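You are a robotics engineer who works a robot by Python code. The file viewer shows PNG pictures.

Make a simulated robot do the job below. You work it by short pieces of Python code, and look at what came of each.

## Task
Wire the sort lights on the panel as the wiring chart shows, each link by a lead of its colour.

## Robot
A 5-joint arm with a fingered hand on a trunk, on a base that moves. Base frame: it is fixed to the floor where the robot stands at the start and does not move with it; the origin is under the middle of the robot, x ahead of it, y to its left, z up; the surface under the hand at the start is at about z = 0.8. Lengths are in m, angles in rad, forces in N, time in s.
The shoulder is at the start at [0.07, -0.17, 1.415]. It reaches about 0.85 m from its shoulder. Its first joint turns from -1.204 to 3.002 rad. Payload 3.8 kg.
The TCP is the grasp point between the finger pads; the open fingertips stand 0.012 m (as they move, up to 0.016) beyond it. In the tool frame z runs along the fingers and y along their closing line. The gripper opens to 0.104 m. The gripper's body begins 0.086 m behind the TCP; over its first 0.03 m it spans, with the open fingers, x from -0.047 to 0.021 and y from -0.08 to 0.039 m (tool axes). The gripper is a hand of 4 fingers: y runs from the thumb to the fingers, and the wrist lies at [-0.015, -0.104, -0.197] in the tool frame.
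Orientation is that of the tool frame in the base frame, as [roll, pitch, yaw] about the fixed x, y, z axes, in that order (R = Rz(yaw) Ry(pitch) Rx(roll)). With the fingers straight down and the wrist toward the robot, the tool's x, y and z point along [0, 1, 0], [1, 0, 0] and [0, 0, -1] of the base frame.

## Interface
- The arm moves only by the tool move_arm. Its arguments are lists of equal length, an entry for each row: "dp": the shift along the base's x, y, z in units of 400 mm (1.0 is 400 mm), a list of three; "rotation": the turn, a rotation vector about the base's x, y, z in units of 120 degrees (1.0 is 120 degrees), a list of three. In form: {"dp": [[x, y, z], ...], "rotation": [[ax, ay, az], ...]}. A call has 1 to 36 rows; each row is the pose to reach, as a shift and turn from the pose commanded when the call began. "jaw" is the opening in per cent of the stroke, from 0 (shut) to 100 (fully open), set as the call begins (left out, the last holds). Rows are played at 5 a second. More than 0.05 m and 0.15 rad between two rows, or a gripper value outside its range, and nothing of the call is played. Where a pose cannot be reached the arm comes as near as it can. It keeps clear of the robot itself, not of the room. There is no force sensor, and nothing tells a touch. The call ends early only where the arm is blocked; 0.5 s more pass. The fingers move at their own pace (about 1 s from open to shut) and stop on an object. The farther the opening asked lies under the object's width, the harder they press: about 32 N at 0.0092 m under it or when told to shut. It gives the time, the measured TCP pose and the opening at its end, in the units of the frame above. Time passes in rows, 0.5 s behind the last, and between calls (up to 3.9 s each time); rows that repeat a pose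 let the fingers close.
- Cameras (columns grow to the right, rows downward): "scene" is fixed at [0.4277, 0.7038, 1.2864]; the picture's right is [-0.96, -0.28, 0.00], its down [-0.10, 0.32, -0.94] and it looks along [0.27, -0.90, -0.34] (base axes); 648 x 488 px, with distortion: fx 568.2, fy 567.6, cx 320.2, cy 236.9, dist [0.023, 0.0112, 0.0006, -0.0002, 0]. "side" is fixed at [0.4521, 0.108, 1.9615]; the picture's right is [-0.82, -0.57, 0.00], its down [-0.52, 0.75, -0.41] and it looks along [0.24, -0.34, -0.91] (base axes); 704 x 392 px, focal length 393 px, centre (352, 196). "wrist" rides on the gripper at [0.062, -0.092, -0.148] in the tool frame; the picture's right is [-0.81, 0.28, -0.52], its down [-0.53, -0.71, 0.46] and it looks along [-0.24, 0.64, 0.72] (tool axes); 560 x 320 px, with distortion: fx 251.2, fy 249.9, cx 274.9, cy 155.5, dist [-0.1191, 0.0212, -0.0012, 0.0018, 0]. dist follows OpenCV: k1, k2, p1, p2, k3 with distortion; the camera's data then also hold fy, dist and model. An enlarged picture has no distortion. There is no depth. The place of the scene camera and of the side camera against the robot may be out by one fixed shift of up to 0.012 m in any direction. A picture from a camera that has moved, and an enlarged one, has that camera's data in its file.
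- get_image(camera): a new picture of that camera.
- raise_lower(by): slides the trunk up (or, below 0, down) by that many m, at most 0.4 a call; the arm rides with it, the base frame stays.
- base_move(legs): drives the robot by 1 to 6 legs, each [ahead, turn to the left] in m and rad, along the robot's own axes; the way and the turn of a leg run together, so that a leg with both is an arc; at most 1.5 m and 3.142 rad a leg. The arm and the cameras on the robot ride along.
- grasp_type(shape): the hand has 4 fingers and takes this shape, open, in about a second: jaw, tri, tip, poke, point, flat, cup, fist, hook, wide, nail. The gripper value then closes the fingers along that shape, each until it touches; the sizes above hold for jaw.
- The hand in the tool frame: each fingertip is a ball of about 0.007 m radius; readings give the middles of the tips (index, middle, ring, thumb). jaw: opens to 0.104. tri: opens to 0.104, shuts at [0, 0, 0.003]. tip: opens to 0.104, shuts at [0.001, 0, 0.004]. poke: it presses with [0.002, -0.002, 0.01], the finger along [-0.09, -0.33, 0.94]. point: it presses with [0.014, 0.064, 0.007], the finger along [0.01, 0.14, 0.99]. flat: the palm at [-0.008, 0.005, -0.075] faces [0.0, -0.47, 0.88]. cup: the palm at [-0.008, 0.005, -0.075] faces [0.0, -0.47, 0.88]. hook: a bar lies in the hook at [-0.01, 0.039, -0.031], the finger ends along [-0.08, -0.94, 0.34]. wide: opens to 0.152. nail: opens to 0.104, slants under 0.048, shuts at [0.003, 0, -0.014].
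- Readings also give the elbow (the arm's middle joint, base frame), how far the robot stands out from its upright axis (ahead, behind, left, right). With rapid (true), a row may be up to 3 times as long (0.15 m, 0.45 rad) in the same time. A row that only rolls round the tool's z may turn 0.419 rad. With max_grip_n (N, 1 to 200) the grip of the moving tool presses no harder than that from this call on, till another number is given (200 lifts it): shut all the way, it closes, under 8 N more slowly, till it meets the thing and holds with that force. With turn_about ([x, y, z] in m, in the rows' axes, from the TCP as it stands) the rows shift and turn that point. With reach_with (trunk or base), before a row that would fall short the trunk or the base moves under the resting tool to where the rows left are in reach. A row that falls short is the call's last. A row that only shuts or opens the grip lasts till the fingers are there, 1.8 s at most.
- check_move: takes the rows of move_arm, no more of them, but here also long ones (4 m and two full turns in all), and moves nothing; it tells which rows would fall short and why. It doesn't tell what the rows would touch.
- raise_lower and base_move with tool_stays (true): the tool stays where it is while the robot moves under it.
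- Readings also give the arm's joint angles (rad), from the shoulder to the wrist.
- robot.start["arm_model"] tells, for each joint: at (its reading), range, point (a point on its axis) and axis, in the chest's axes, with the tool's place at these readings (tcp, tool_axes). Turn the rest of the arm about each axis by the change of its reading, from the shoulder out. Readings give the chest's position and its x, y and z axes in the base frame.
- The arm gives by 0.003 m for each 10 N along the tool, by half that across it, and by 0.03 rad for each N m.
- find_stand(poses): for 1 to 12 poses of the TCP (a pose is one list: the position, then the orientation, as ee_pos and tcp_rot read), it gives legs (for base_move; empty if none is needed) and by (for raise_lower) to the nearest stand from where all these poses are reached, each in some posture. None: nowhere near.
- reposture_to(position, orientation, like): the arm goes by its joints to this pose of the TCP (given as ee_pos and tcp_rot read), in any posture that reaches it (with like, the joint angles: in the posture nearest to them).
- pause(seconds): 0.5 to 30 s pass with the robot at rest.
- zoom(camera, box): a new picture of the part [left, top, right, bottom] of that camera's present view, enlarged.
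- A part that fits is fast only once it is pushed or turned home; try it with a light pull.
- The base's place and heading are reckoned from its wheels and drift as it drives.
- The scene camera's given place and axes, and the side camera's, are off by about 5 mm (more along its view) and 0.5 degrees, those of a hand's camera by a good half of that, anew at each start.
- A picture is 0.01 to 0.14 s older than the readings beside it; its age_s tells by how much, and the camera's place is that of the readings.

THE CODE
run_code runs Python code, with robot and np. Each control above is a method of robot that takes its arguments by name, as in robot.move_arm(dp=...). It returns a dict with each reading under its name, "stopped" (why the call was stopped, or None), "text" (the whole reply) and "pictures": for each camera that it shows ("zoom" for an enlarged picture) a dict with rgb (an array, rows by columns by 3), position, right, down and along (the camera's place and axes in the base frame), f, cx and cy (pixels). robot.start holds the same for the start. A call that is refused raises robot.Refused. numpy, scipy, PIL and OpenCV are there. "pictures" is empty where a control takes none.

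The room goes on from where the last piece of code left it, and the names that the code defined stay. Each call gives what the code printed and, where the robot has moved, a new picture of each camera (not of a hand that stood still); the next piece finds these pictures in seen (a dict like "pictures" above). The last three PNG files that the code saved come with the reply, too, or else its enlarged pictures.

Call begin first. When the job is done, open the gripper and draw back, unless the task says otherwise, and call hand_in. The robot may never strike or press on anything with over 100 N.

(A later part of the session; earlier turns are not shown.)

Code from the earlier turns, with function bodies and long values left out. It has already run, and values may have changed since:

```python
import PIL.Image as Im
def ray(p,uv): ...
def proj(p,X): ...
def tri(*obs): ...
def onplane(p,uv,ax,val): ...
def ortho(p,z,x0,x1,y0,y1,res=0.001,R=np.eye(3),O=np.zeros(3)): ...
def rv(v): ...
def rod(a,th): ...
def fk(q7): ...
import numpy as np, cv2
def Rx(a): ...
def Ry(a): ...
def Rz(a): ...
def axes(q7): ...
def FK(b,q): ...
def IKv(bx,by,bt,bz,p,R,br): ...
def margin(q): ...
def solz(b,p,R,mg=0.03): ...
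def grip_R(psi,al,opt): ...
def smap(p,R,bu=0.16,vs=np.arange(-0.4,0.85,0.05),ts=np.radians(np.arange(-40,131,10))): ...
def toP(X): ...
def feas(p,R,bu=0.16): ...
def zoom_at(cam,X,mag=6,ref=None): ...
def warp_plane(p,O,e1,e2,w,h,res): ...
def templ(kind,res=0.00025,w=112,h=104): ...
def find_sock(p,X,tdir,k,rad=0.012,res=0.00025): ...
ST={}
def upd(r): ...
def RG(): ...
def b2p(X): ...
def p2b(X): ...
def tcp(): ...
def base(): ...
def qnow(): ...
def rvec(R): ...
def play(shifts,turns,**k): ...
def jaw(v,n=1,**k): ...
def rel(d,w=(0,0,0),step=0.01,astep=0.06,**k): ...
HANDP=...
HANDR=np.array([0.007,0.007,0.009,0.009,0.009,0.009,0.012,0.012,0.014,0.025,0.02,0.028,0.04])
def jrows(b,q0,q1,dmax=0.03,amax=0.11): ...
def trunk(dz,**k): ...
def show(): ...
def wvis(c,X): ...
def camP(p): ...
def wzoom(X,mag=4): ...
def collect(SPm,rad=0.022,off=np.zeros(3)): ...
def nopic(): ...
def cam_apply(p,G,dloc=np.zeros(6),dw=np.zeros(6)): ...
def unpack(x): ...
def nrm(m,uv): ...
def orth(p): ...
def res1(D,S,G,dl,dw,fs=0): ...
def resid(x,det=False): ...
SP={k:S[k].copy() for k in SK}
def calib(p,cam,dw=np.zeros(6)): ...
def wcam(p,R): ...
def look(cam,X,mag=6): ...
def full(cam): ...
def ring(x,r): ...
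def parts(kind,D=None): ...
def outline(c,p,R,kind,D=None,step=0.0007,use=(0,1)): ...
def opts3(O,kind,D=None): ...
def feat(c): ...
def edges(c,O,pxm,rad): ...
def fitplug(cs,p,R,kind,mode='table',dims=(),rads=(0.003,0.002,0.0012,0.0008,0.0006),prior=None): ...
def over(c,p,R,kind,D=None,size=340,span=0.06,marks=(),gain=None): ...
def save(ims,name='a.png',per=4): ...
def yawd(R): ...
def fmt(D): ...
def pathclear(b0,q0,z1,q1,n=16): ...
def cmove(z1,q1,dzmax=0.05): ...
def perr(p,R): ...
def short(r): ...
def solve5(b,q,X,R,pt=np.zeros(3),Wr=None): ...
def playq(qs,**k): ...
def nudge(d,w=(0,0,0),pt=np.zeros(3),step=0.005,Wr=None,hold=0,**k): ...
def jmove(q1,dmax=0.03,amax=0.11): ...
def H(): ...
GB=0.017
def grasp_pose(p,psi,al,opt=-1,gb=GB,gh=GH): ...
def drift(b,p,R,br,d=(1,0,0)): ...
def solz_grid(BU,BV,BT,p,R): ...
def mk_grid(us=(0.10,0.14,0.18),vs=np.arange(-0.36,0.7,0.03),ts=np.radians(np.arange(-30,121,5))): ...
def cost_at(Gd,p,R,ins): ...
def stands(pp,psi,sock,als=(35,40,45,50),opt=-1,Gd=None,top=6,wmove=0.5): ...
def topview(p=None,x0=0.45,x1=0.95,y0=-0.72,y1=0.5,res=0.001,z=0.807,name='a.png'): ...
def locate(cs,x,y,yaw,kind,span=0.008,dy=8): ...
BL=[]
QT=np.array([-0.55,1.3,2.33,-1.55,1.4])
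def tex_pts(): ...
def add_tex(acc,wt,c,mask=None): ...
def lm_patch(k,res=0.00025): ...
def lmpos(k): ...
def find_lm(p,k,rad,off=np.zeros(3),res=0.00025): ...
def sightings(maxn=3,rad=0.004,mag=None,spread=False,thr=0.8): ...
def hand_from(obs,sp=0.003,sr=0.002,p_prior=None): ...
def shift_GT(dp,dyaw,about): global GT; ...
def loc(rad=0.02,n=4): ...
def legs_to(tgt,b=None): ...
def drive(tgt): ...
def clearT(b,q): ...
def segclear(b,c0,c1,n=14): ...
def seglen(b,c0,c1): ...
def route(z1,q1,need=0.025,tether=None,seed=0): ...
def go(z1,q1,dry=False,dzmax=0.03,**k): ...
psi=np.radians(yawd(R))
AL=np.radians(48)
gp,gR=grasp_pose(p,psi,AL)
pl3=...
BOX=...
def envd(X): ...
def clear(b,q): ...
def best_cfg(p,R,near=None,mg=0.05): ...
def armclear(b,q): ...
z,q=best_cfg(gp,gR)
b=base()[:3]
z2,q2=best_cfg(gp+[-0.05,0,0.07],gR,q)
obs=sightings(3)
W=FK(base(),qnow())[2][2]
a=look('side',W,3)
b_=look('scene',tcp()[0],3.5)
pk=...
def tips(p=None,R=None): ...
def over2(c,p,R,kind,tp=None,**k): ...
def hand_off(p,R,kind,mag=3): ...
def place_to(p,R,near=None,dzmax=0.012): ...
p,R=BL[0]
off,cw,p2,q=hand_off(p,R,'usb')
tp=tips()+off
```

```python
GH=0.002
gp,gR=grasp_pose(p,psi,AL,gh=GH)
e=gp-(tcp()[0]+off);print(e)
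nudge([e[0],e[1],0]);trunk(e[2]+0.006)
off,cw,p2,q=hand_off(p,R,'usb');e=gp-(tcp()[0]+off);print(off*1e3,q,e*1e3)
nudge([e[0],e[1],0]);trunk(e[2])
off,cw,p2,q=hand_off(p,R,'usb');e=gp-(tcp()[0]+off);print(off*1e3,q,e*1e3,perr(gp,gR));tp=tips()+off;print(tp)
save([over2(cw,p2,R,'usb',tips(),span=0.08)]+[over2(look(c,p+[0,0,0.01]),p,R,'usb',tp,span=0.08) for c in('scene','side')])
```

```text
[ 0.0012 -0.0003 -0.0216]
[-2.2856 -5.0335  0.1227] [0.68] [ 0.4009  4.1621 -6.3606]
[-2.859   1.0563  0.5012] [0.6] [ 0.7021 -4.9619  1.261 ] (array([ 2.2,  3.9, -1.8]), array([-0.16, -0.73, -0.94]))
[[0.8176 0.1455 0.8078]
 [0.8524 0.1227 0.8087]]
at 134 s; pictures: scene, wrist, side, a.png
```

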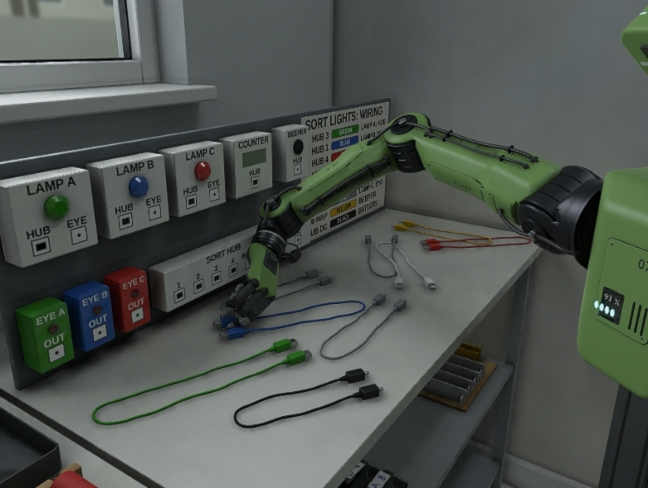

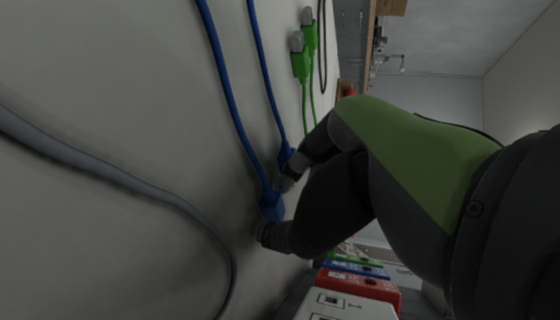

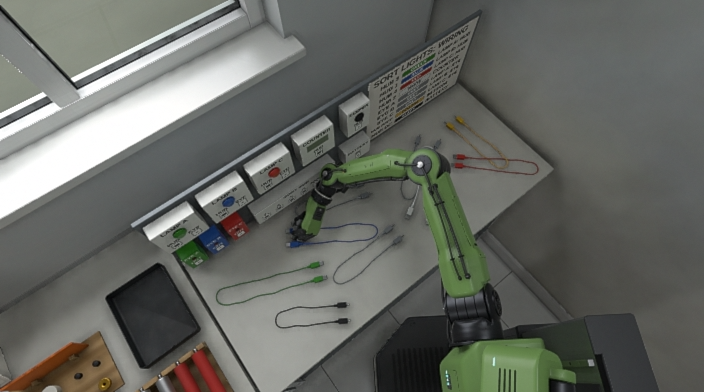

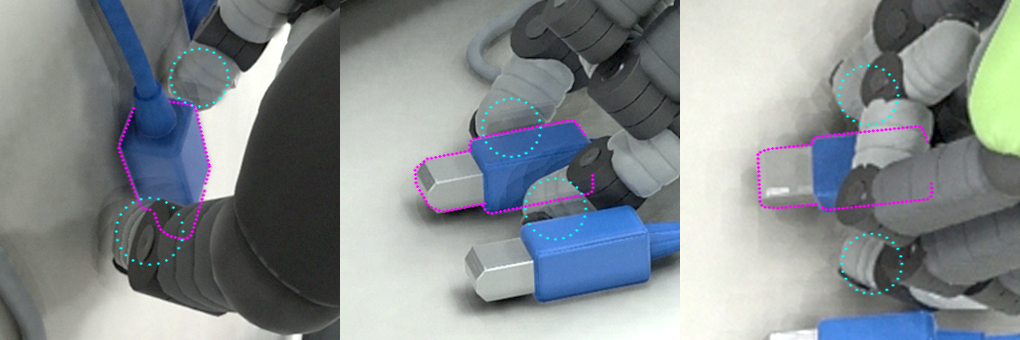

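```python
off=np.array([-0.0025,0.0005,0])
trunk(0.003)
e=gp-(tcp()[0]+off);nudge([e[0],e[1],0]);e=gp-(tcp()[0]+off);trunk(e[2]);print((gp-(tcp()[0]+off))*1e3,perr(gp,gR))
tp=tips()+off;ims=[over2(look(c,p+[0,0,0.01]),p,R,'usb',tp,span=0.08) for c in('scene','side')]
r=jaw(0,3);print(r['grip_width'],r['fingertips'],perr(gp,gR))
tp=tips()+off;ims+=[over2(look(c,p+[0,0,0.01]),p,R,'usb',tp,span=0.08) for c in('scene','side')]
save(ims)
```

```text
[0.3422 0.4328 0.2622] (array([ 2.2, -0.9, -0.3]), array([-0.27, -0.13, -0.14]))
0.0079 [[0.0023, 0.0103, 0.0037], [-0.009, -0.0036, -0.0556], [-0.0254, -0.0059, -0.0644], [-0.0022, -0.0113, 0.0025]] (array([ 2.2, -1. , -0.2]), array([-0.27, -0.13, -0.26]))
at 138 s; pictures: scene, wrist, side, a.png
```

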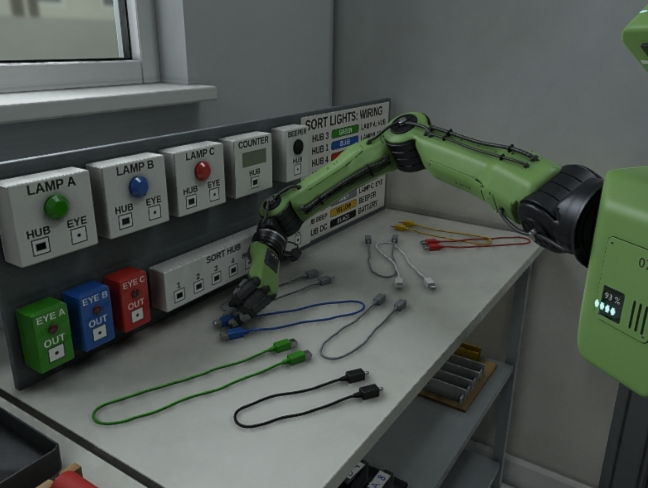

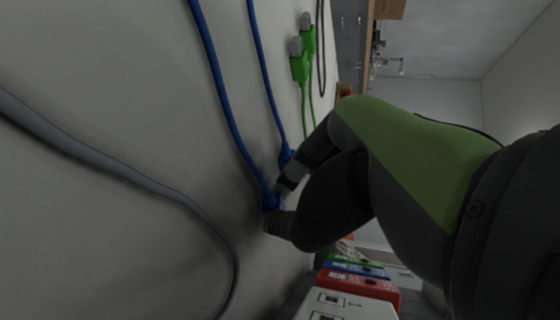

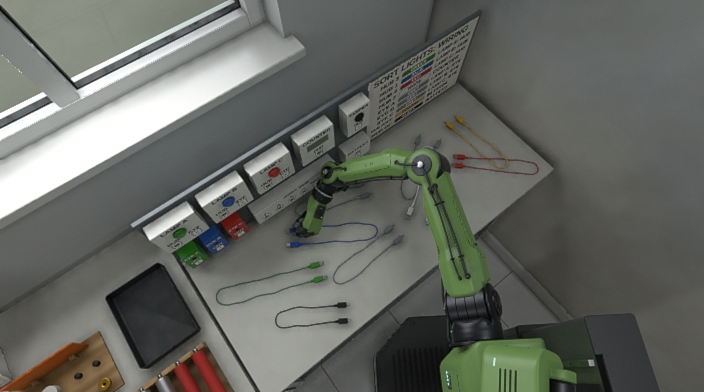

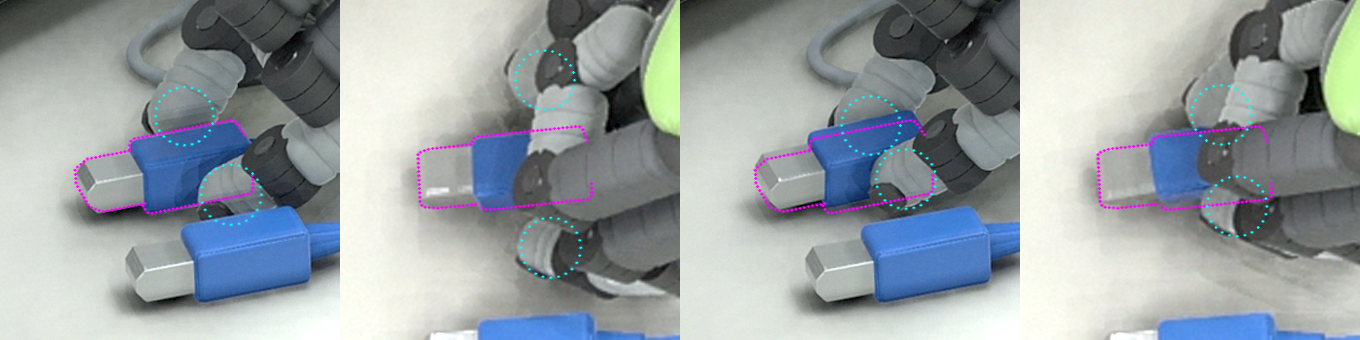

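```python
r=upd(robot.pause(seconds=2));print(r['grip_width'],r['fingertips'])
p0,R0=tcp();HP,HR=R0.T@(p-(p0+off)),R0.T@R   # plug in the tool frame
trunk(0.012)
place_to(gp+[-0.02,0,0.035],gR,dzmax=0.02);show();print(ST['fingertips'])
def finger_mask(c,p0,R0):
    """hide the index finger and thumb"""
    h,w=c['rgb'].shape[:2];m=np.full((h,w),255,np.uint8);T=np.array(ST['fingertips'])
    chains=[[(T[0],.0078),(T[0]+[0,0.008,-0.013],.009),(T[0]+[0,0.017,-0.036],.0105),([0.004,0.03,-0.085],.012)],[(T[3],.009),(T[3]+[0,-0.012,-0.018],.0108),([0,-0.04,-0.05],.012),([0,-0.04,-0.085],.019)],
            [([-0.012,0.0,-0.04],.0095),([-0.012,0.024,-0.036],.0105),([-0.012,0.03,-0.085],.01)],[([-0.027,0.0,-0.045],.0095),([-0.028,0.022,-0.04],.0105),([-0.028,0.03,-0.085],.01)]]
    for ch in chains:
        for (a,ra),(b,rb) in zip(ch[:-1],ch[1:]):
            for s in np.linspace(0,1,9):
                X=p0+R0@(np.array(a)*(1-s)+np.array(b)*s);dep=(X-c['position'])@c['along']
                if ch in chains[:2] and a is ch[0][0] and (c['position']-p0)@R0[:,1]*np.sign(a[1])<0: continue
                cv2.circle(m,tuple(int(x) for x in np.clip(proj(c,X),-1e4,1e4)),int((ra*(1-s)+rb*s)*c['f']/dep),0,-1)
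    c['mask']=m;return c
p0,R0=tcp();pe,Re=p0+off+R0@HP,R0@HR
cs=[look(c,pe) for c in('scene','side')];cw=look('wrist',pe-0.012*Re[:,0]-off,4)
p1,R1,D,q=fitplug(cs,pe,Re,'usb','free');print((p1-pe)*1e3,np.degrees(rvec(R1@Re.T))@Re,q)
save([over2(c,p1,R1,'usb',tips()+off,size=440) for c in cs]+[over2(cw,p1-off,R1,'usb',tips(),size=440)])
```

```text
0.008 [[0.0001, 0.0104, 0.0047], [-0.0078, -0.0019, -0.0587], [-0.0258, -0.0054, -0.066], [0.0009, -0.0131, 0.0017]]
tcp [0.814  0.1256 0.8456] base [ 0.1738 -0.0242  1.1185] hd 55.0 q [-0.621  1.738  1.504  0.768  0.166] w 0.0081
[[0.0004, 0.0111, 0.004], [-0.0078, -0.0019, -0.0587], [-0.0258, -0.0054, -0.066], [0.0115, -0.01, 0.0007]]
[-2.1002  0.4706  2.1123] [-4.9804 -8.1705  6.7449] [0.4, 0.18]
at 146 s; pictures: scene, wrist, side, a.png
```

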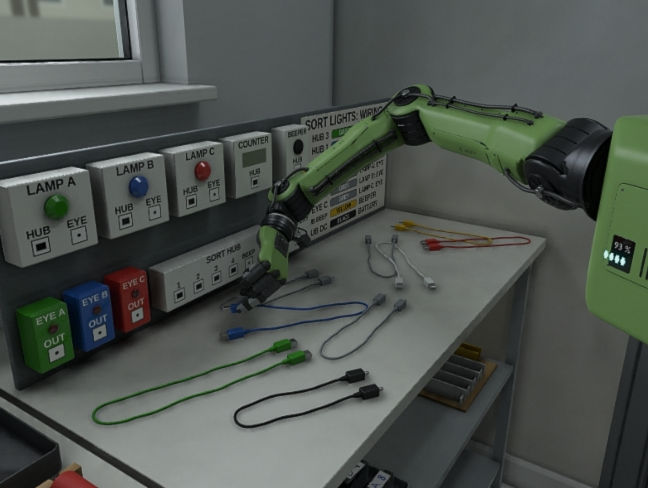

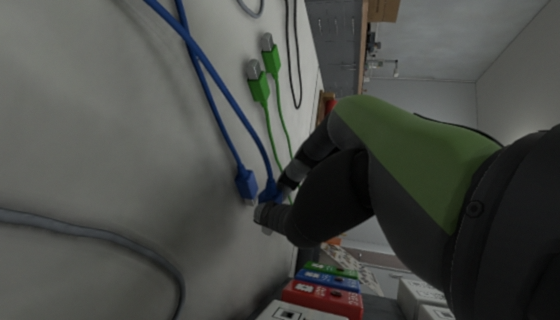

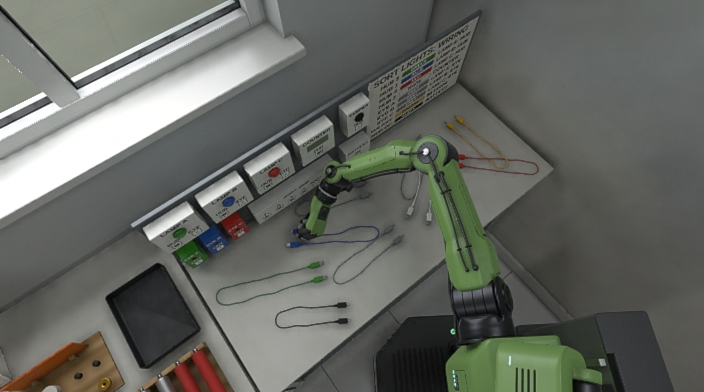

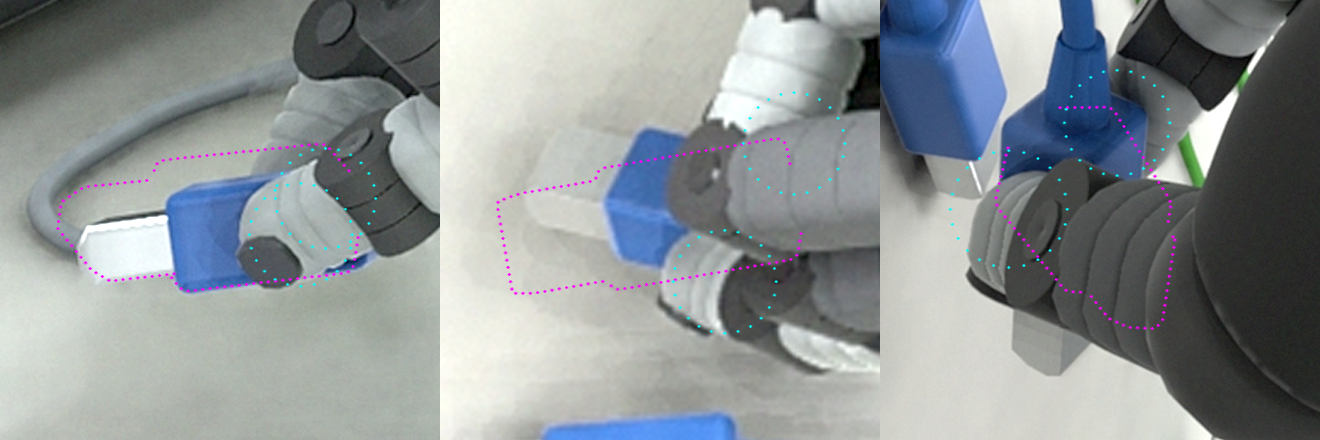

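```python
place_to(gp+[-0.003,0,0.014],gR,dzmax=0.02);e=gp-(tcp()[0]+off);trunk(e[2]+0.004);print(ST['fingertips'])
for n in (15,8):
    r=jaw(0,5,max_grip_n=n);print(n,r['grip_width'],r['fingertips'])
r=jaw(24,4);print(r['grip_width'],r['fingertips'])
trunk(0.015)
cs=[look(c,p) for c in('scene','side')]+[look('wrist',p,3)]
save([over2(c,p,R,'usb',span=0.09,size=400) for c in cs])
```

```text
[[0.0026, -0.0052, 0.0003], [-0.0088, -0.0041, -0.0478], [-0.0252, -0.007, -0.0553], [-0.0075, 0.0006, 0.0009]]
15 0.0 [[0.0026, -0.0052, 0.0003], [-0.0088, -0.0041, -0.0478], [-0.0252, -0.007, -0.0553], [-0.0075, 0.0006, 0.0009]]
8 0.0 [[0.0026, -0.0052, 0.0003], [-0.0088, -0.0041, -0.0478], [-0.0252, -0.007, -0.0553], [-0.0075, 0.0006, 0.0009]]
0.0234 [[0.0, 0.0186, 0.0047], [-0.009, -0.0045, -0.0472], [-0.0252, -0.007, -0.0553], [0.0001, -0.0195, 0.0034]]
at 159 s; pictures: scene, wrist, side, a.png
```

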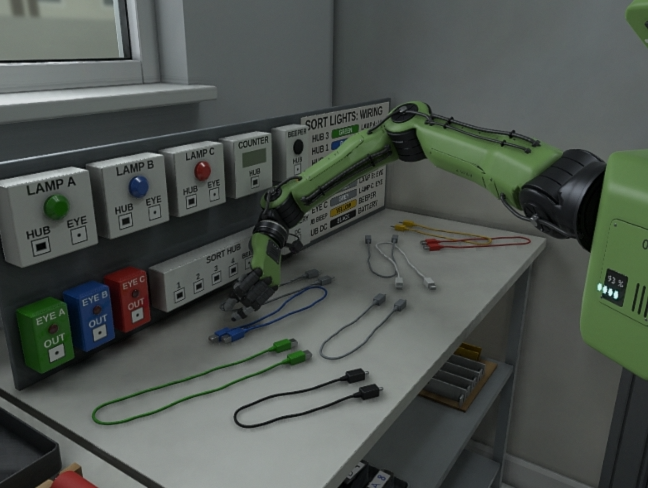

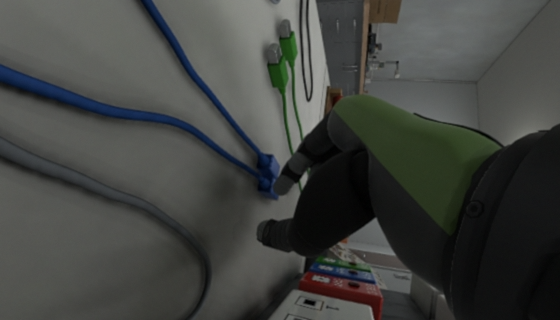

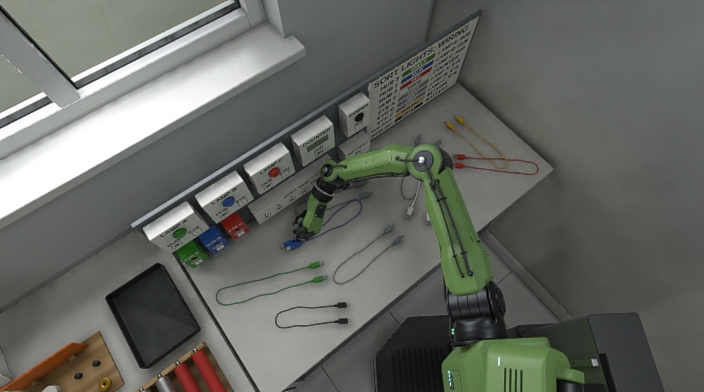

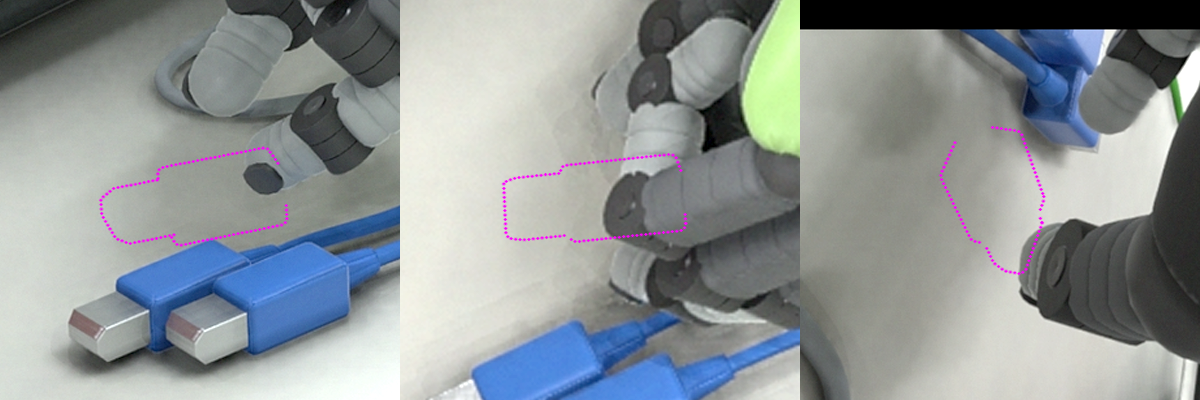

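```python
MISHAPS=['blue plug slipped out of the first (32 N) pinch and fell 2-3 cm onto the table']
place_to(gp+[-0.03,0,0.05],gR,dzmax=0.03)
z,q=best_cfg(np.array([0.76,0.03,0.92]),grip_R(np.radians(10),AL,-1),qnow());go(z,q);show()
cs=[look(c,[0.81,0.17,0.807]) for c in('scene','side')]
topview(cs[1],0.74,0.88,0.08,0.24,0.0004,name='b.png')
topview(look('side',[0.75,0.0,0.807],2),0.55,0.92,-0.25,0.3,0.0008)
```

```text
tcp [0.7588 0.0318 0.9162] base [ 0.1712 -0.0222  1.4235] hd 55.0 q [-0.567  0.836  1.651 -0.07  -0.237] w 0.0234
at 186 s; pictures: scene, wrist, side, b.png, a.png
```

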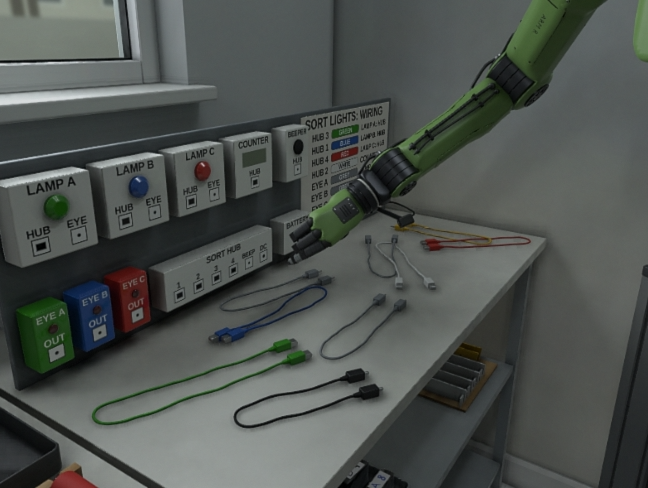

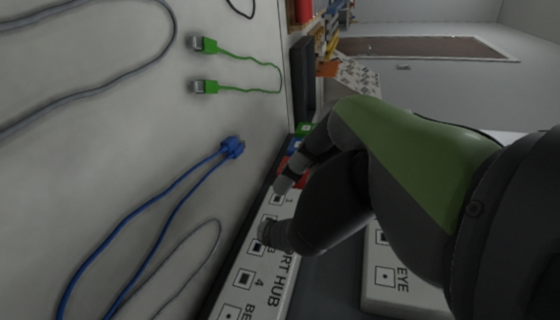

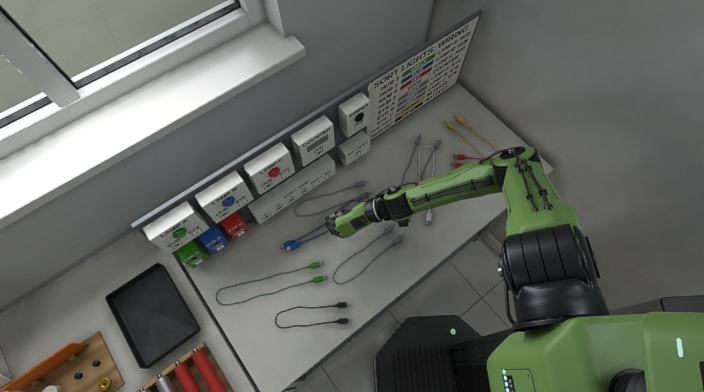

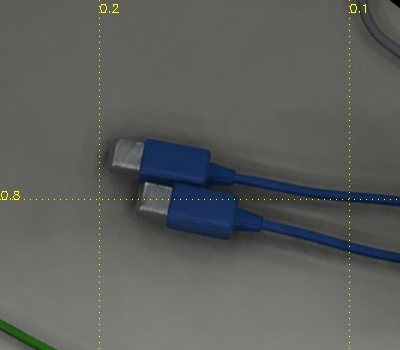

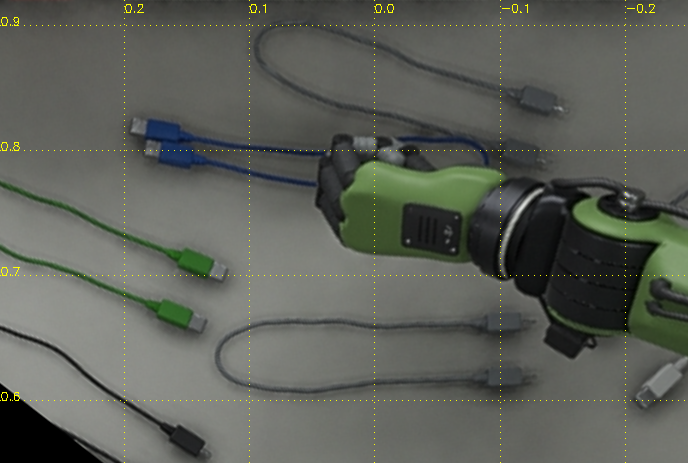

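```python
ims=[];G2=[]
for x,y in((0.662,-0.116),(0.617,-0.117)):
    cs=[look(c,[x,y,0.807]) for c in('scene','side')]
    p,R,q=locate(cs,x,y,-88,'jack',0.008);print(p,yawd(R),q);ims+=[over(c,p,R,'jack',size=300) for c in cs];G2.append((p,R))
save(ims)
p,R=G2[0];stands(p,np.radians(yawd(R)),'EC',als=(40,45,50));print();stands(p,np.radians(yawd(R)),None,als=(45,50),top=4)
```

```text
[ 0.6615 -0.1145  0.807 ] -88.95615049141915 [0.93, 0.33]
[ 0.6175 -0.1154  0.807 ] -89.0351403686528 [0.93, 0.34]
1.73 al 40 stand 0.18 0.09 50 | pick z 1.23 q [-0.85  1.1   2.25 -1.77  1.35] | plug z 1.06 q [-0.66  2.25  1.81 -0.25  1.31] drift 1.2
1.77 al 50 stand 0.18 -0.21 100 | pick z 1.41 q [-0.43  0.58  1.31 -1.74  1.42] | plug z 1.30 q [-0.18  1.04  0.99 -0.39  0.31] drift 1.1
1.89 al 40 stand 0.14 0.03 60 | pick z 1.27 q [-0.74  0.97  2.04 -1.72  1.32] | plug z 1.10 q [-0.76  2.12  1.6  -0.2   1.29] drift 1.6
1.96 al 45 stand 0.18 -0.06 85 | pick z 1.34 q [-0.81  0.72  1.83 -1.76  1.53] | plug z 1.29 q [-0.48  1.19  1.42 -0.43  0.51] drift 1.3
2.05 al 50 stand 0.14 0.03 75 | pick z 1.32 q [-0.87  0.85  1.81 -1.69  1.43] | plug z 1.31 q [-0.31  1.03  1.32 -0.28  0.15] drift 1.8
2.09 al 50 stand 0.14 0.15 45 | pick z 1.21 q [-0.76  1.17  2.13 -1.76  1.15] | plug z 1.00 q [-0.54  2.21  1.79 -0.22  1.11] drift 1.7

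0.11 al 45 stand 0.10 0.06 55 | pick z 1.25 q [-0.61  1.    1.96 -1.72  1.12]
0.15 al 45 stand 0.14 0.12 55 | pick z 1.27 q [-0.9   1.09  2.   -1.61  1.38]
0.15 al 45 stand 0.14 0.03 65 | pick z 1.28 q [-0.79  0.94  1.98 -1.75  1.35]
0.20 al 45 stand 0.10 -0.03 70 | pick z 1.30 q [-0.61  0.87  1.78 -1.72  1.25]
at 186 s; pictures: a.png
```

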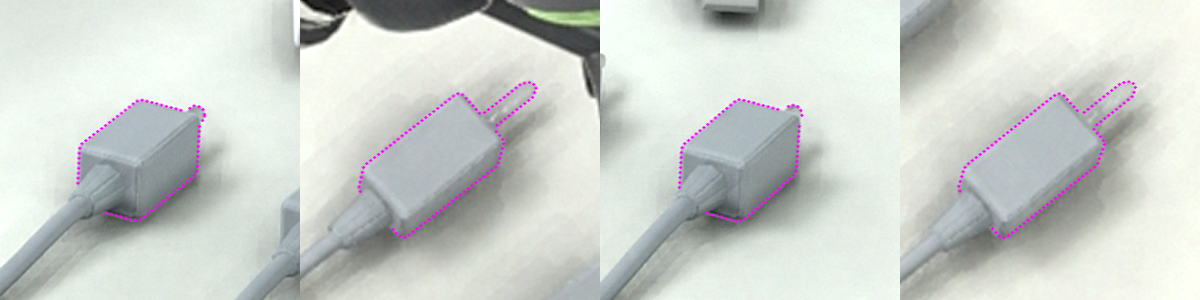

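```python
tv=r'''
def travel(tgt,z=1.40):
    if not go(z,QT): return False
    ok=drive([tgt[0],tgt[1],np.radians(tgt[2])]);loc(0.02);loc(0.004,3);show();return ok
PK={}
def hover(p,R,kind,al,opt=-1,open_=26,near=None,gb=GB,h=0.06,tether=None):
    psi=np.radians(yawd(R));gp,gR=grasp_pose(p,psi,np.radians(al),opt,gb,GH);b=base()[:3]
    s=[x for x in solz(b,gp,gR,0.04) if x[3][2]>0.88 and 0.93<x[0]<1.486-0.024 and clear(np.r_[b,x[0]],x[1])>-0.001]
    if not s: raise RuntimeError('no pick solution')
    z,q=(max(s,key=lambda x:min(margin(x[1]),0.3)+min(0.3,abs(x[1][1]-np.pi/2))) if near is None else min(s,key=lambda x:np.abs(x[1]-near).max()))[:2]
    print('pick cfg',round(z,3),q,armclear(np.r_[b,z],q));PK.update(p=p,R=R,kind=kind,gp=gp,gR=gR,al=al,opt=opt,z=z,q=q)
    jaw(open_)
    if z+h<1.484: assert go(z+h,q)
    else:
        z2=1.48;q2,_=solve5(np.r_[b,z2],q,gp+[0,0,h],gR);assert go(z2,q2)
    assert cmove(z+0.022,q)
    off,cw,p2,qq=hand_off(p,R,kind);PK['off']=off;print('off',off*1e3,qq,perr(gp+[0,0,0.022],gR))
    return [over2(cw,p2,R,kind,tips(),span=0.08,size=300)]+[over2(look(c,p+[0,0,0.01]),p,R,kind,tips()+off,span=0.08,size=300) for c in('scene','side')]
def descend():
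    gp,gR,off=PK['gp'],PK['gR'],PK['off']
    e=gp-(tcp()[0]+off);w=rvec(gR@tcp()[1].T);nudge([e[0],e[1],0],w)
    trunk(e[2]+0.005);e=gp-(tcp()[0]+off)
    if np.hypot(e[0],e[1])>0.001: nudge([e[0],e[1],0])
    e=gp-(tcp()[0]+off);trunk(e[2]);e=gp-(tcp()[0]+off)
    if abs(e[2])>0.0008: trunk(e[2])
    print('down',perr(gp-off,gR))
def plugpics(cams=('scene','side'),size=300):
    return [over2(look(c,PK['p']+[0,0,0.01]),PK['p'],PK['R'],PK['kind'],tips()+PK['off'],span=0.07,size=size) for c in cams]
'''
exec(tv)
travel((0.172,0.085,51))
p,R=G2[0];stands(p,np.radians(yawd(R)),'EC',als=(38,40,42,45,48),Gd=np.zeros((0,3)));nopic()
```

```text
legs [[-0.15, 0.0], [0.0, 0.251], [0.247, 0.0], [0.0, -0.32]]
loc (22, 22, 0.04) shift [-3.4 -1.4 -0.9] [-0.23  0.01 -0.08]
loc (18, 18, 0.04) shift [-0.  -0.1 -0.9] [-0.22  0.01  0.01]
tcp [0.7634 0.0835 1.0817] base [0.1732 0.0867 1.4035] hd 51.8 q [-0.531  1.276  2.323 -1.55   1.37 ] w 0.0234
1.56 al 40 stand 0.17 0.09 52 (here) | pick z 1.24 q [-0.86  1.09  2.21 -1.74  1.37] | plug z 1.08 q [-0.68  2.19  1.78 -0.25  1.27] drift 1.3
1.60 al 38 stand 0.17 0.09 52 (here) | pick z 1.25 q [-0.88  1.09  2.19 -1.69  1.41] | plug z 1.08 q [-0.69  2.2   1.76 -0.21  1.3 ] drift 1.4
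1.78 al 42 stand 0.17 0.09 52 (here) | pick z 1.23 q [-0.84  1.09  2.22 -1.79  1.33] | plug z 1.07 q [-0.67  2.19  1.81 -0.3   1.24] drift 1.2
2.34 al 45 stand 0.17 0.09 52 (here) | pick z 1.22 q [-0.81  1.09  2.25 -1.87  1.28] | plug z 1.07 q [-0.65  2.18  1.84 -0.36  1.2 ] drift 1.2
2.91 al 48 stand 0.17 0.09 52 (here) | pick z 1.20 q [-0.79  1.1   2.27 -1.94  1.23] | plug z 1.06 q [-0.63  2.17  1.88 -0.42  1.16] drift 1.1
at 196 s; pictures: scene, wrist, side, n.png
```

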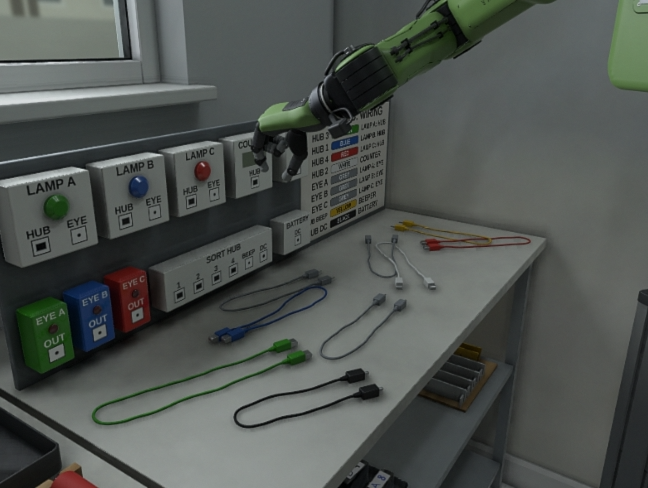

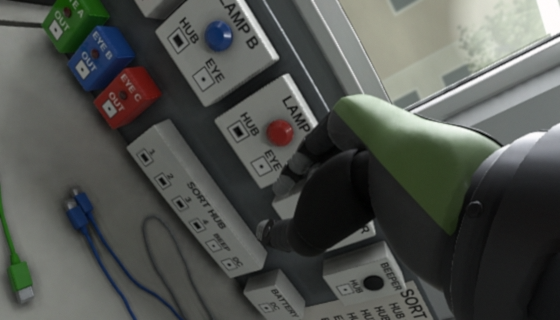

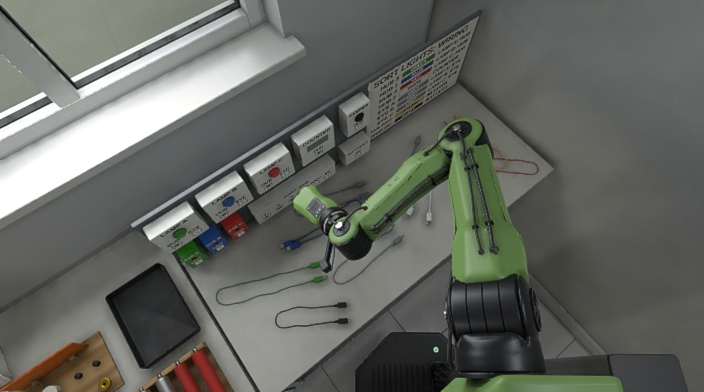

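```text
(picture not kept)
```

```python
GB=0.015
save(hover(p,R,'jack',42,gb=GB))
```

```text
pick cfg 1.232 [-0.8479  1.0922  2.2184 -1.7813  1.3422] [0.025 0.237 0.145 0.112]
off [-0.0553  0.0329 -1.3068] [0.91] (array([ 0.8, -0.2,  0.2]), array([-0.11, -0.07, -0.04]))
at 206 s; pictures: scene, wrist, side, a.png
```

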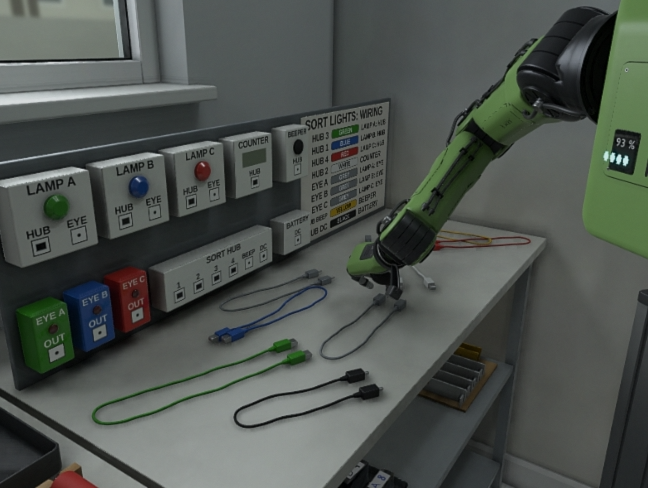

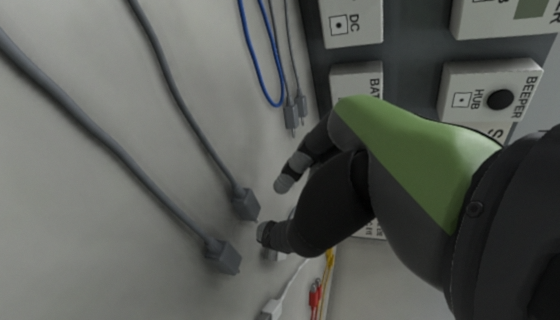

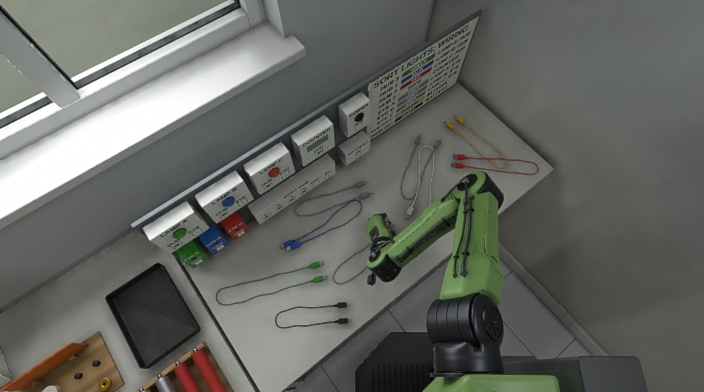

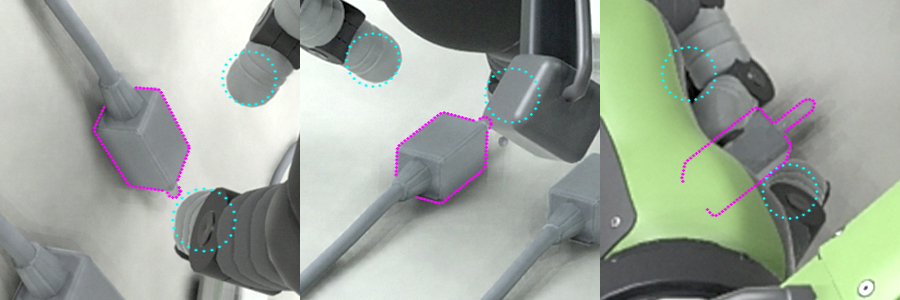

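```python
def ft(): T=np.array(ST['fingertips'])*1e3;return 'w %.1f index %s thumb %s'%(ST['grip_width']*1e3,T[0].round(1),T[3].round(1))
def wplug(size=300):
    p0,R0=tcp();c=look('wrist',p0,4);s=c['rgb'];u,v=proj(c,p0).astype(int);a=cv2.getRectSubPix(s,(300,300),(float(u),float(v)))
    return cv2.resize((255*np.clip(a/max(60,np.percentile(a,99.5)),0,1)**0.75).astype(np.uint8),(size,size))
descend();ims=[wplug()]
jaw(0,5,max_grip_n=6);print(6,ft());ims.append(wplug())
trunk(0.004);print(ft())
for n in (6,10,14):
    jaw(0,5,max_grip_n=n);print(n,ft());upd(robot.pause(seconds=8));print('  +8s',ft());ims.append(wplug())
    T=np.array(ST['fingertips'])
    if abs(T[0,0]-T[3,0])>0.004: jaw(0,3,max_grip_n=6);break
save(ims,per=5)
```

```text
down (array([-0.3,  0. , -0.8]), array([-0.23, -0.03,  0.09]))
6 w 10.9 index [ 0.6 13.6  3.9] thumb [ -0.5 -12.4   3. ]
w 10.9 index [ 0.6 13.6  3.9] thumb [ -0.5 -12.4   3. ]
6 w 10.9 index [ 0.6 13.6  3.9] thumb [ -0.5 -12.4   3. ]
  +8s w 12.5 index [ 1.2 12.6  2.4] thumb [ -1.2 -11.4   2.8]
10 w 11.8 index [ 1.  13.4  3.7] thumb [  0.2 -11.8   3.2]
  +8s w 12.0 index [ 1.8 13.1  3.7] thumb [  1.5 -11.6   3. ]
14 w 11.3 index [ 1.2 13.5  4.4] thumb [  2.  -11.    2.9]
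  +8s w 10.6 index [ 2.1 13.7  4.3] thumb [  1.4 -11.5   3.3]
at 239 s; pictures: scene, wrist, side, a.png
```

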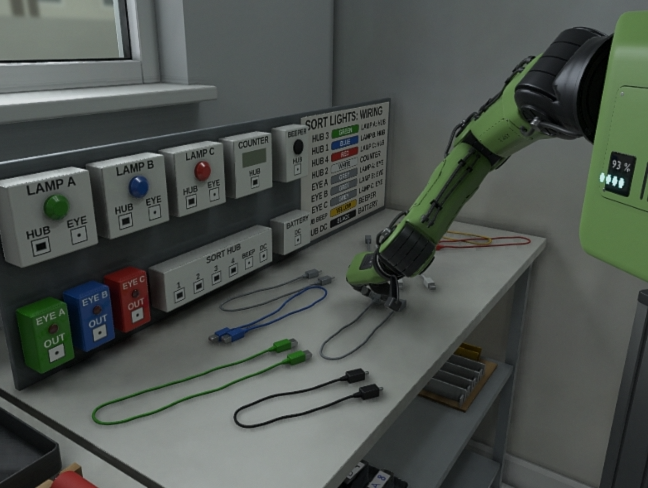

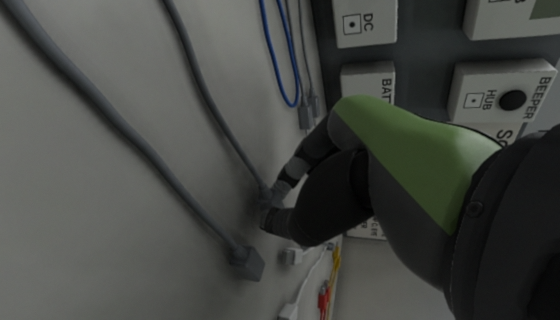

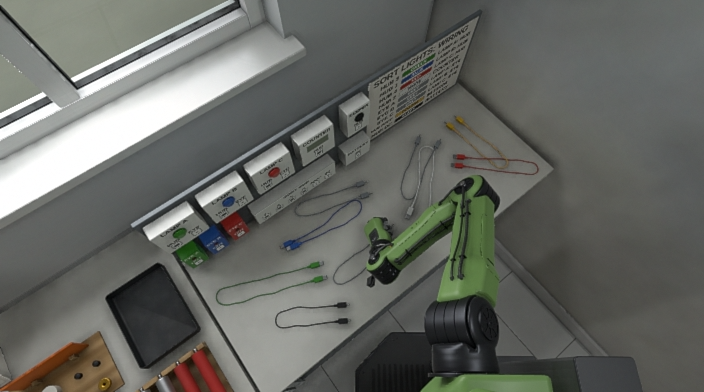

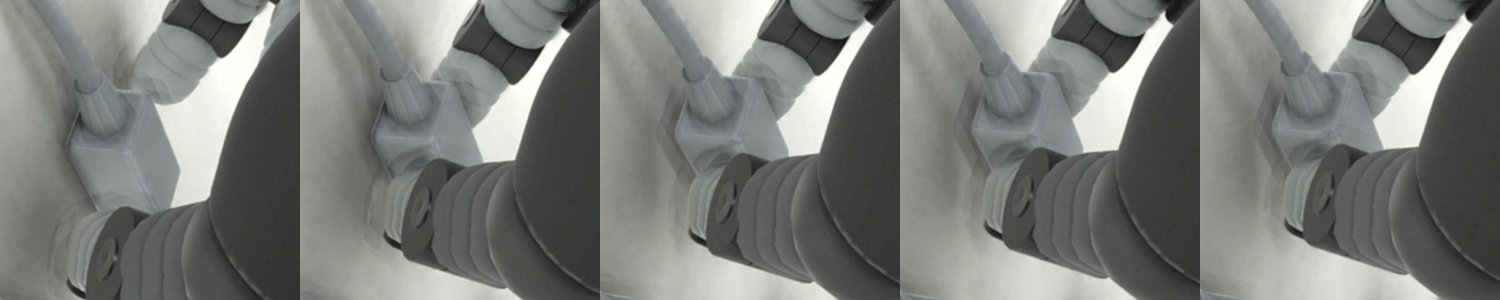

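```python
cr=r'''
HD={}
def grab(n=10):
    p0,R0=tcp();HD.update(P=R0.T@(PK['p']-p0-PK['off']),R=R0.T@PK['R'],kind=PK['kind'],al=PK['al'],off=PK['off'].copy())
    jaw(0,5,max_grip_n=6);jaw(0,3,max_grip_n=n);print(ft())
def sock_pose(k,back,dz=0.0):
    """tool pose that holds the plug's front face `back` before socket k"""
    R=HD['R'].T;return SP[k]+[-back,0,dz]-R@HD['P'],R
def lift(h=0.06):
    b=base();dz=min(h,1.484-b[3])
    if dz>0.002: trunk(dz)
    if h-dz>0.004: nudge([0,0,h-max(dz,0)],step=0.01)
def carry(k,back=0.05,dry=False,near=None,**kw):
    p,R=sock_pose(k,0.006);z,q=best_cfg(p,R,near);z,q=best_cfg(*sock_pose(k,back),q);print('pre',round(z,3),q)
    return go(z,q,dry=dry,**kw)
'''
exec(cr)
p0,R0=PK['gp'],PK['gR'];HD.update(P=R0.T@(PK['p']-p0),R=R0.T@PK['R'],kind='jack',al=42,off=PK['off'].copy());print(HD)
jaw(0,3,max_grip_n=10);lift(0.08);print(ft())
carry('EC',0.06,dry=True)
save([wplug()])
```

```text
{'P': array([-0.0091, -0.    ,  0.015 ]), 'R': array([[-0.7431,  0.    , -0.6691],
       [ 0.    ,  1.    ,  0.    ],
       [ 0.6691, -0.    , -0.7431]]), 'kind': 'jack', 'al': 42, 'off': array([-0.0001,  0.    , -0.0013])}
w 13.3 index [ 1.1 13.4  2.6] thumb [  0.9 -11.6   3.2]
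pre 1.095 [-0.6689  2.1688  2.0035 -0.4907  1.2234]
[ 1.2805 -0.8763  1.5513  2.2509 -1.1594  1.3258] 
 [[ 0.66  0.68  0.7   0.71  0.72  0.73  0.73  0.73]
 [-0.1  -0.08 -0.05 -0.03 -0.    0.02  0.05  0.07]
 [ 0.9   0.89  0.89  0.89  0.89  0.89  0.89  0.89]]
[ 1.0948 -0.6689  2.1688  2.0035 -0.4907  1.2234] 
 [[0.73 0.76 0.78 0.79 0.81 0.82 0.83 0.83]
 [0.07 0.1  0.13 0.16 0.19 0.21 0.24 0.27]
 [0.89 0.88 0.88 0.87 0.87 0.86 0.86 0.86]]
at 242 s; pictures: scene, wrist, side, a.png
```

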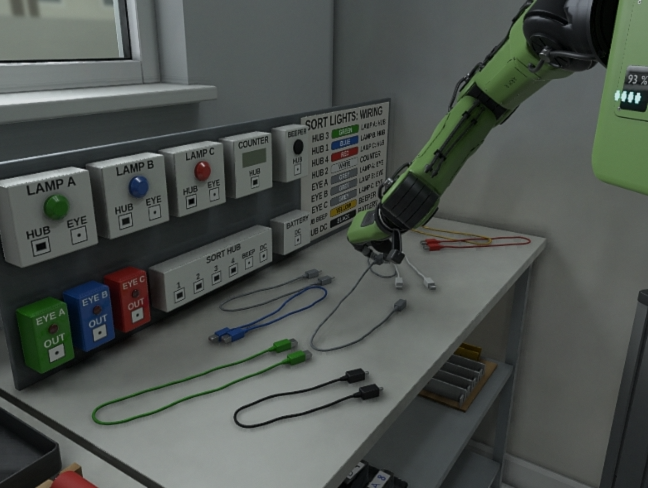

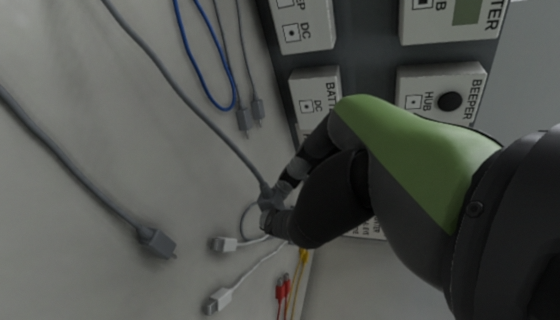

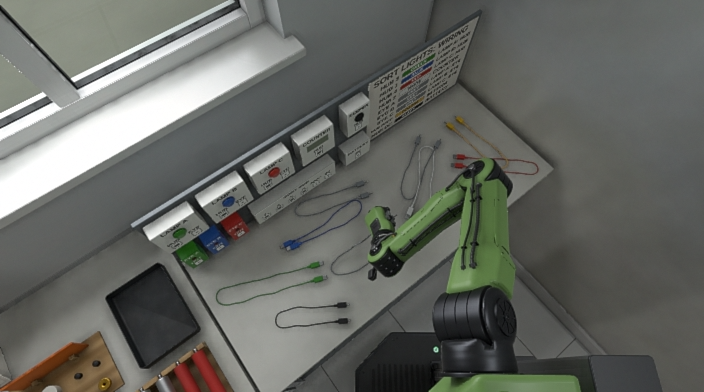

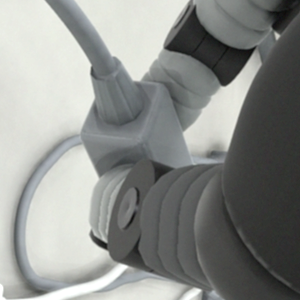

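```python
ms=r'''
def hand_true(n=2):
    obs=sightings(n,0.005)
    if len(obs)<3: return (*tcp(),None)
    ph,Rh,e=hand_from(obs)
    if e[0]<3: return (*tcp(),e)
    return ph,Rh,e
def recam(c,ph,Rh):
    w=wcam(ph,Rh);o=dict(c)
    for k in('position','right','down','along'): o[k]=w[k]
    return o
def views(ph,Rh,pe,Re,cams=('scene','side','wrist')):
    cs=[]
    for c in cams:
        if c=='wrist': cs.append(recam(look('wrist',tcp()[0]+(pe-0.02*Re[:,0]-ph),4),ph,Rh))
        else: cs.append(look(c,pe))
        finger_mask(cs[-1],ph,Rh)
    return cs
def shade(c):
    o=dict(c)
    if c.get('mask') is not None:
        im=np.array(c['rgb']).copy();e=cv2.Canny(c['mask'],50,100)>0;im[e]=(120,120,0);o['rgb']=im
    return o
'''
exec(ms)
carry('EC',0.06);show();print(ft())
ph,Rh,e=hand_true();print(e,perr(ph,Rh))
pe,Re=ph+Rh@HD['P'],Rh@HD['R'];cs=views(ph,Rh,pe,Re)
save([over2(shade(c),pe,Re,'jack',tips(ph,Rh),size=450,span=0.07) for c in cs])
```

```text
pre 1.095 [-0.6689  2.1688  2.0035 -0.4907  1.2234]
tcp [0.8291 0.2673 0.8636] base [0.1735 0.0869 1.0969] hd 51.8 q [-0.672  2.175  2.005 -0.497  1.229] w 0.0124
w 12.4 index [ 1.9 13.1  2.7] thumb [  0.3 -12.2   2.3]
None (array([0., 0., 0.]), array([0., 0., 0.]))
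Traceback (most recent call last):
  File "code46", line 29, in <module>
    pe,Re=ph+Rh@HD['P'],Rh@HD['R'];cs=views(ph,Rh,pe,Re)
                                      ~~~~~^^^^^^^^^^^^^
  File "code38", line 15, in finger_mask
    if ch in chains[:2] and a is ch[0][0] and (c['position']-p0)@R0[:,1]*np.sign(a[1])<0: continue
       ^^^^^^^^^^^^^^^^
ValueError: The truth value of an array with more than one element is ambiguous. Use a.any() or a.all()
at 260 s; pictures: scene, wrist, side, 494_zoom.png, 495_zoom.png
```

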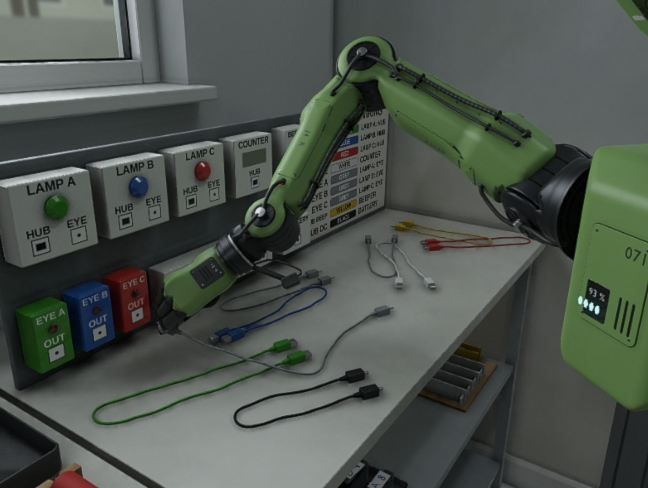

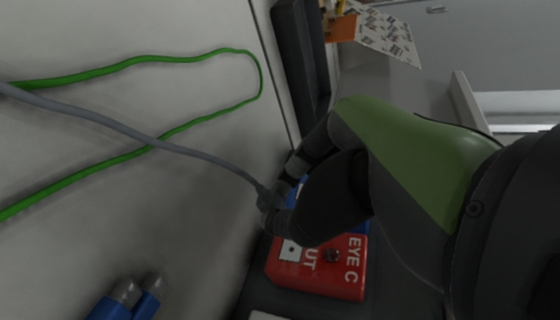

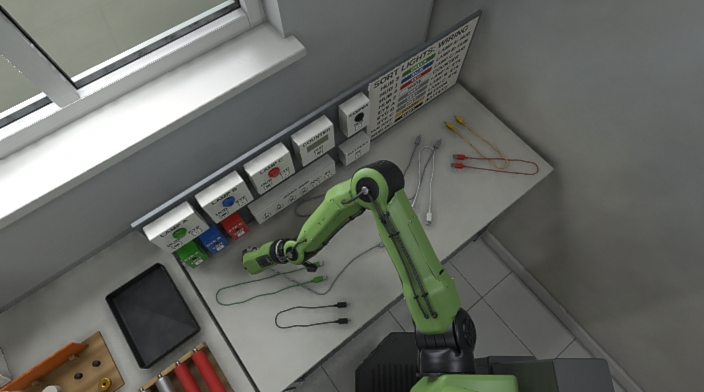

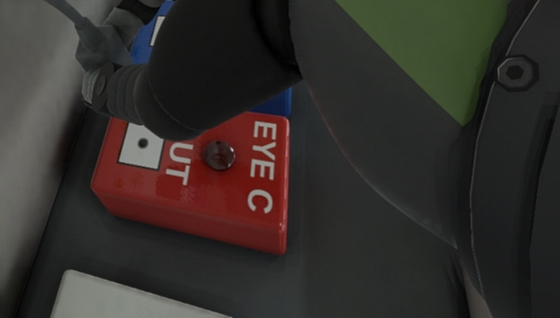

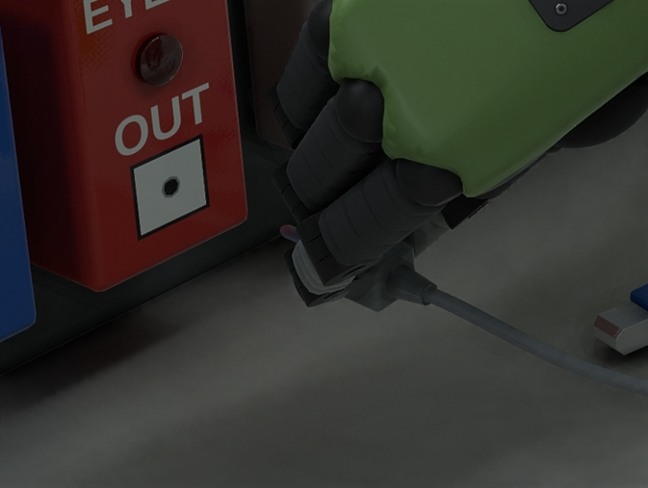

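```python
fm=r'''
def finger_mask(c,p0,R0):
    h,w=c['rgb'].shape[:2];m=np.full((h,w),255,np.uint8);T=np.array([[0.001,0.0125,0.0035],[0.0,-0.012,0.003]])
    chains=[[(T[0],.0078),(T[0]+[0,0.008,-0.013],.009),(T[0]+[0,0.017,-0.036],.0105),([0.004,0.03,-0.085],.012)],[(T[1],.009),(T[1]+[0,-0.012,-0.018],.0108),([0,-0.04,-0.05],.012),([0,-0.04,-0.085],.019)],
            [([-0.012,0.0,-0.04],.0095),([-0.012,0.024,-0.036],.0105),([-0.012,0.03,-0.085],.01)],[([-0.027,0.0,-0.045],.0095),([-0.028,0.022,-0.04],.0105),([-0.028,0.03,-0.085],.01)]]
    side=(c['position']-p0)@R0[:,1]/np.linalg.norm(c['position']-p0)
    for n,ch in enumerate(chains):
        if (n==0 and side<-0.3) or (n==1 and side>0.3): continue
        for (a,ra),(b,rb) in zip(ch[:-1],ch[1:]):
            for s in np.linspace(0,1,9):
                X=p0+R0@(np.array(a)*(1-s)+np.array(b)*s);dep=(X-c['position'])@c['along']
                cv2.circle(m,tuple(int(x) for x in np.clip(proj(c,X),-1e4,1e4)),int((ra*(1-s)+rb*s)*c['f']/dep),0,-1)
    c['mask']=m;return c
'''
exec(fm)
cs=views(ph,Rh,pe,Re)
save([over2(shade(c),pe,Re,'jack',tips(ph,Rh),size=480,span=0.07) for c in cs])
```

```text
at 260 s; pictures: a.png
```

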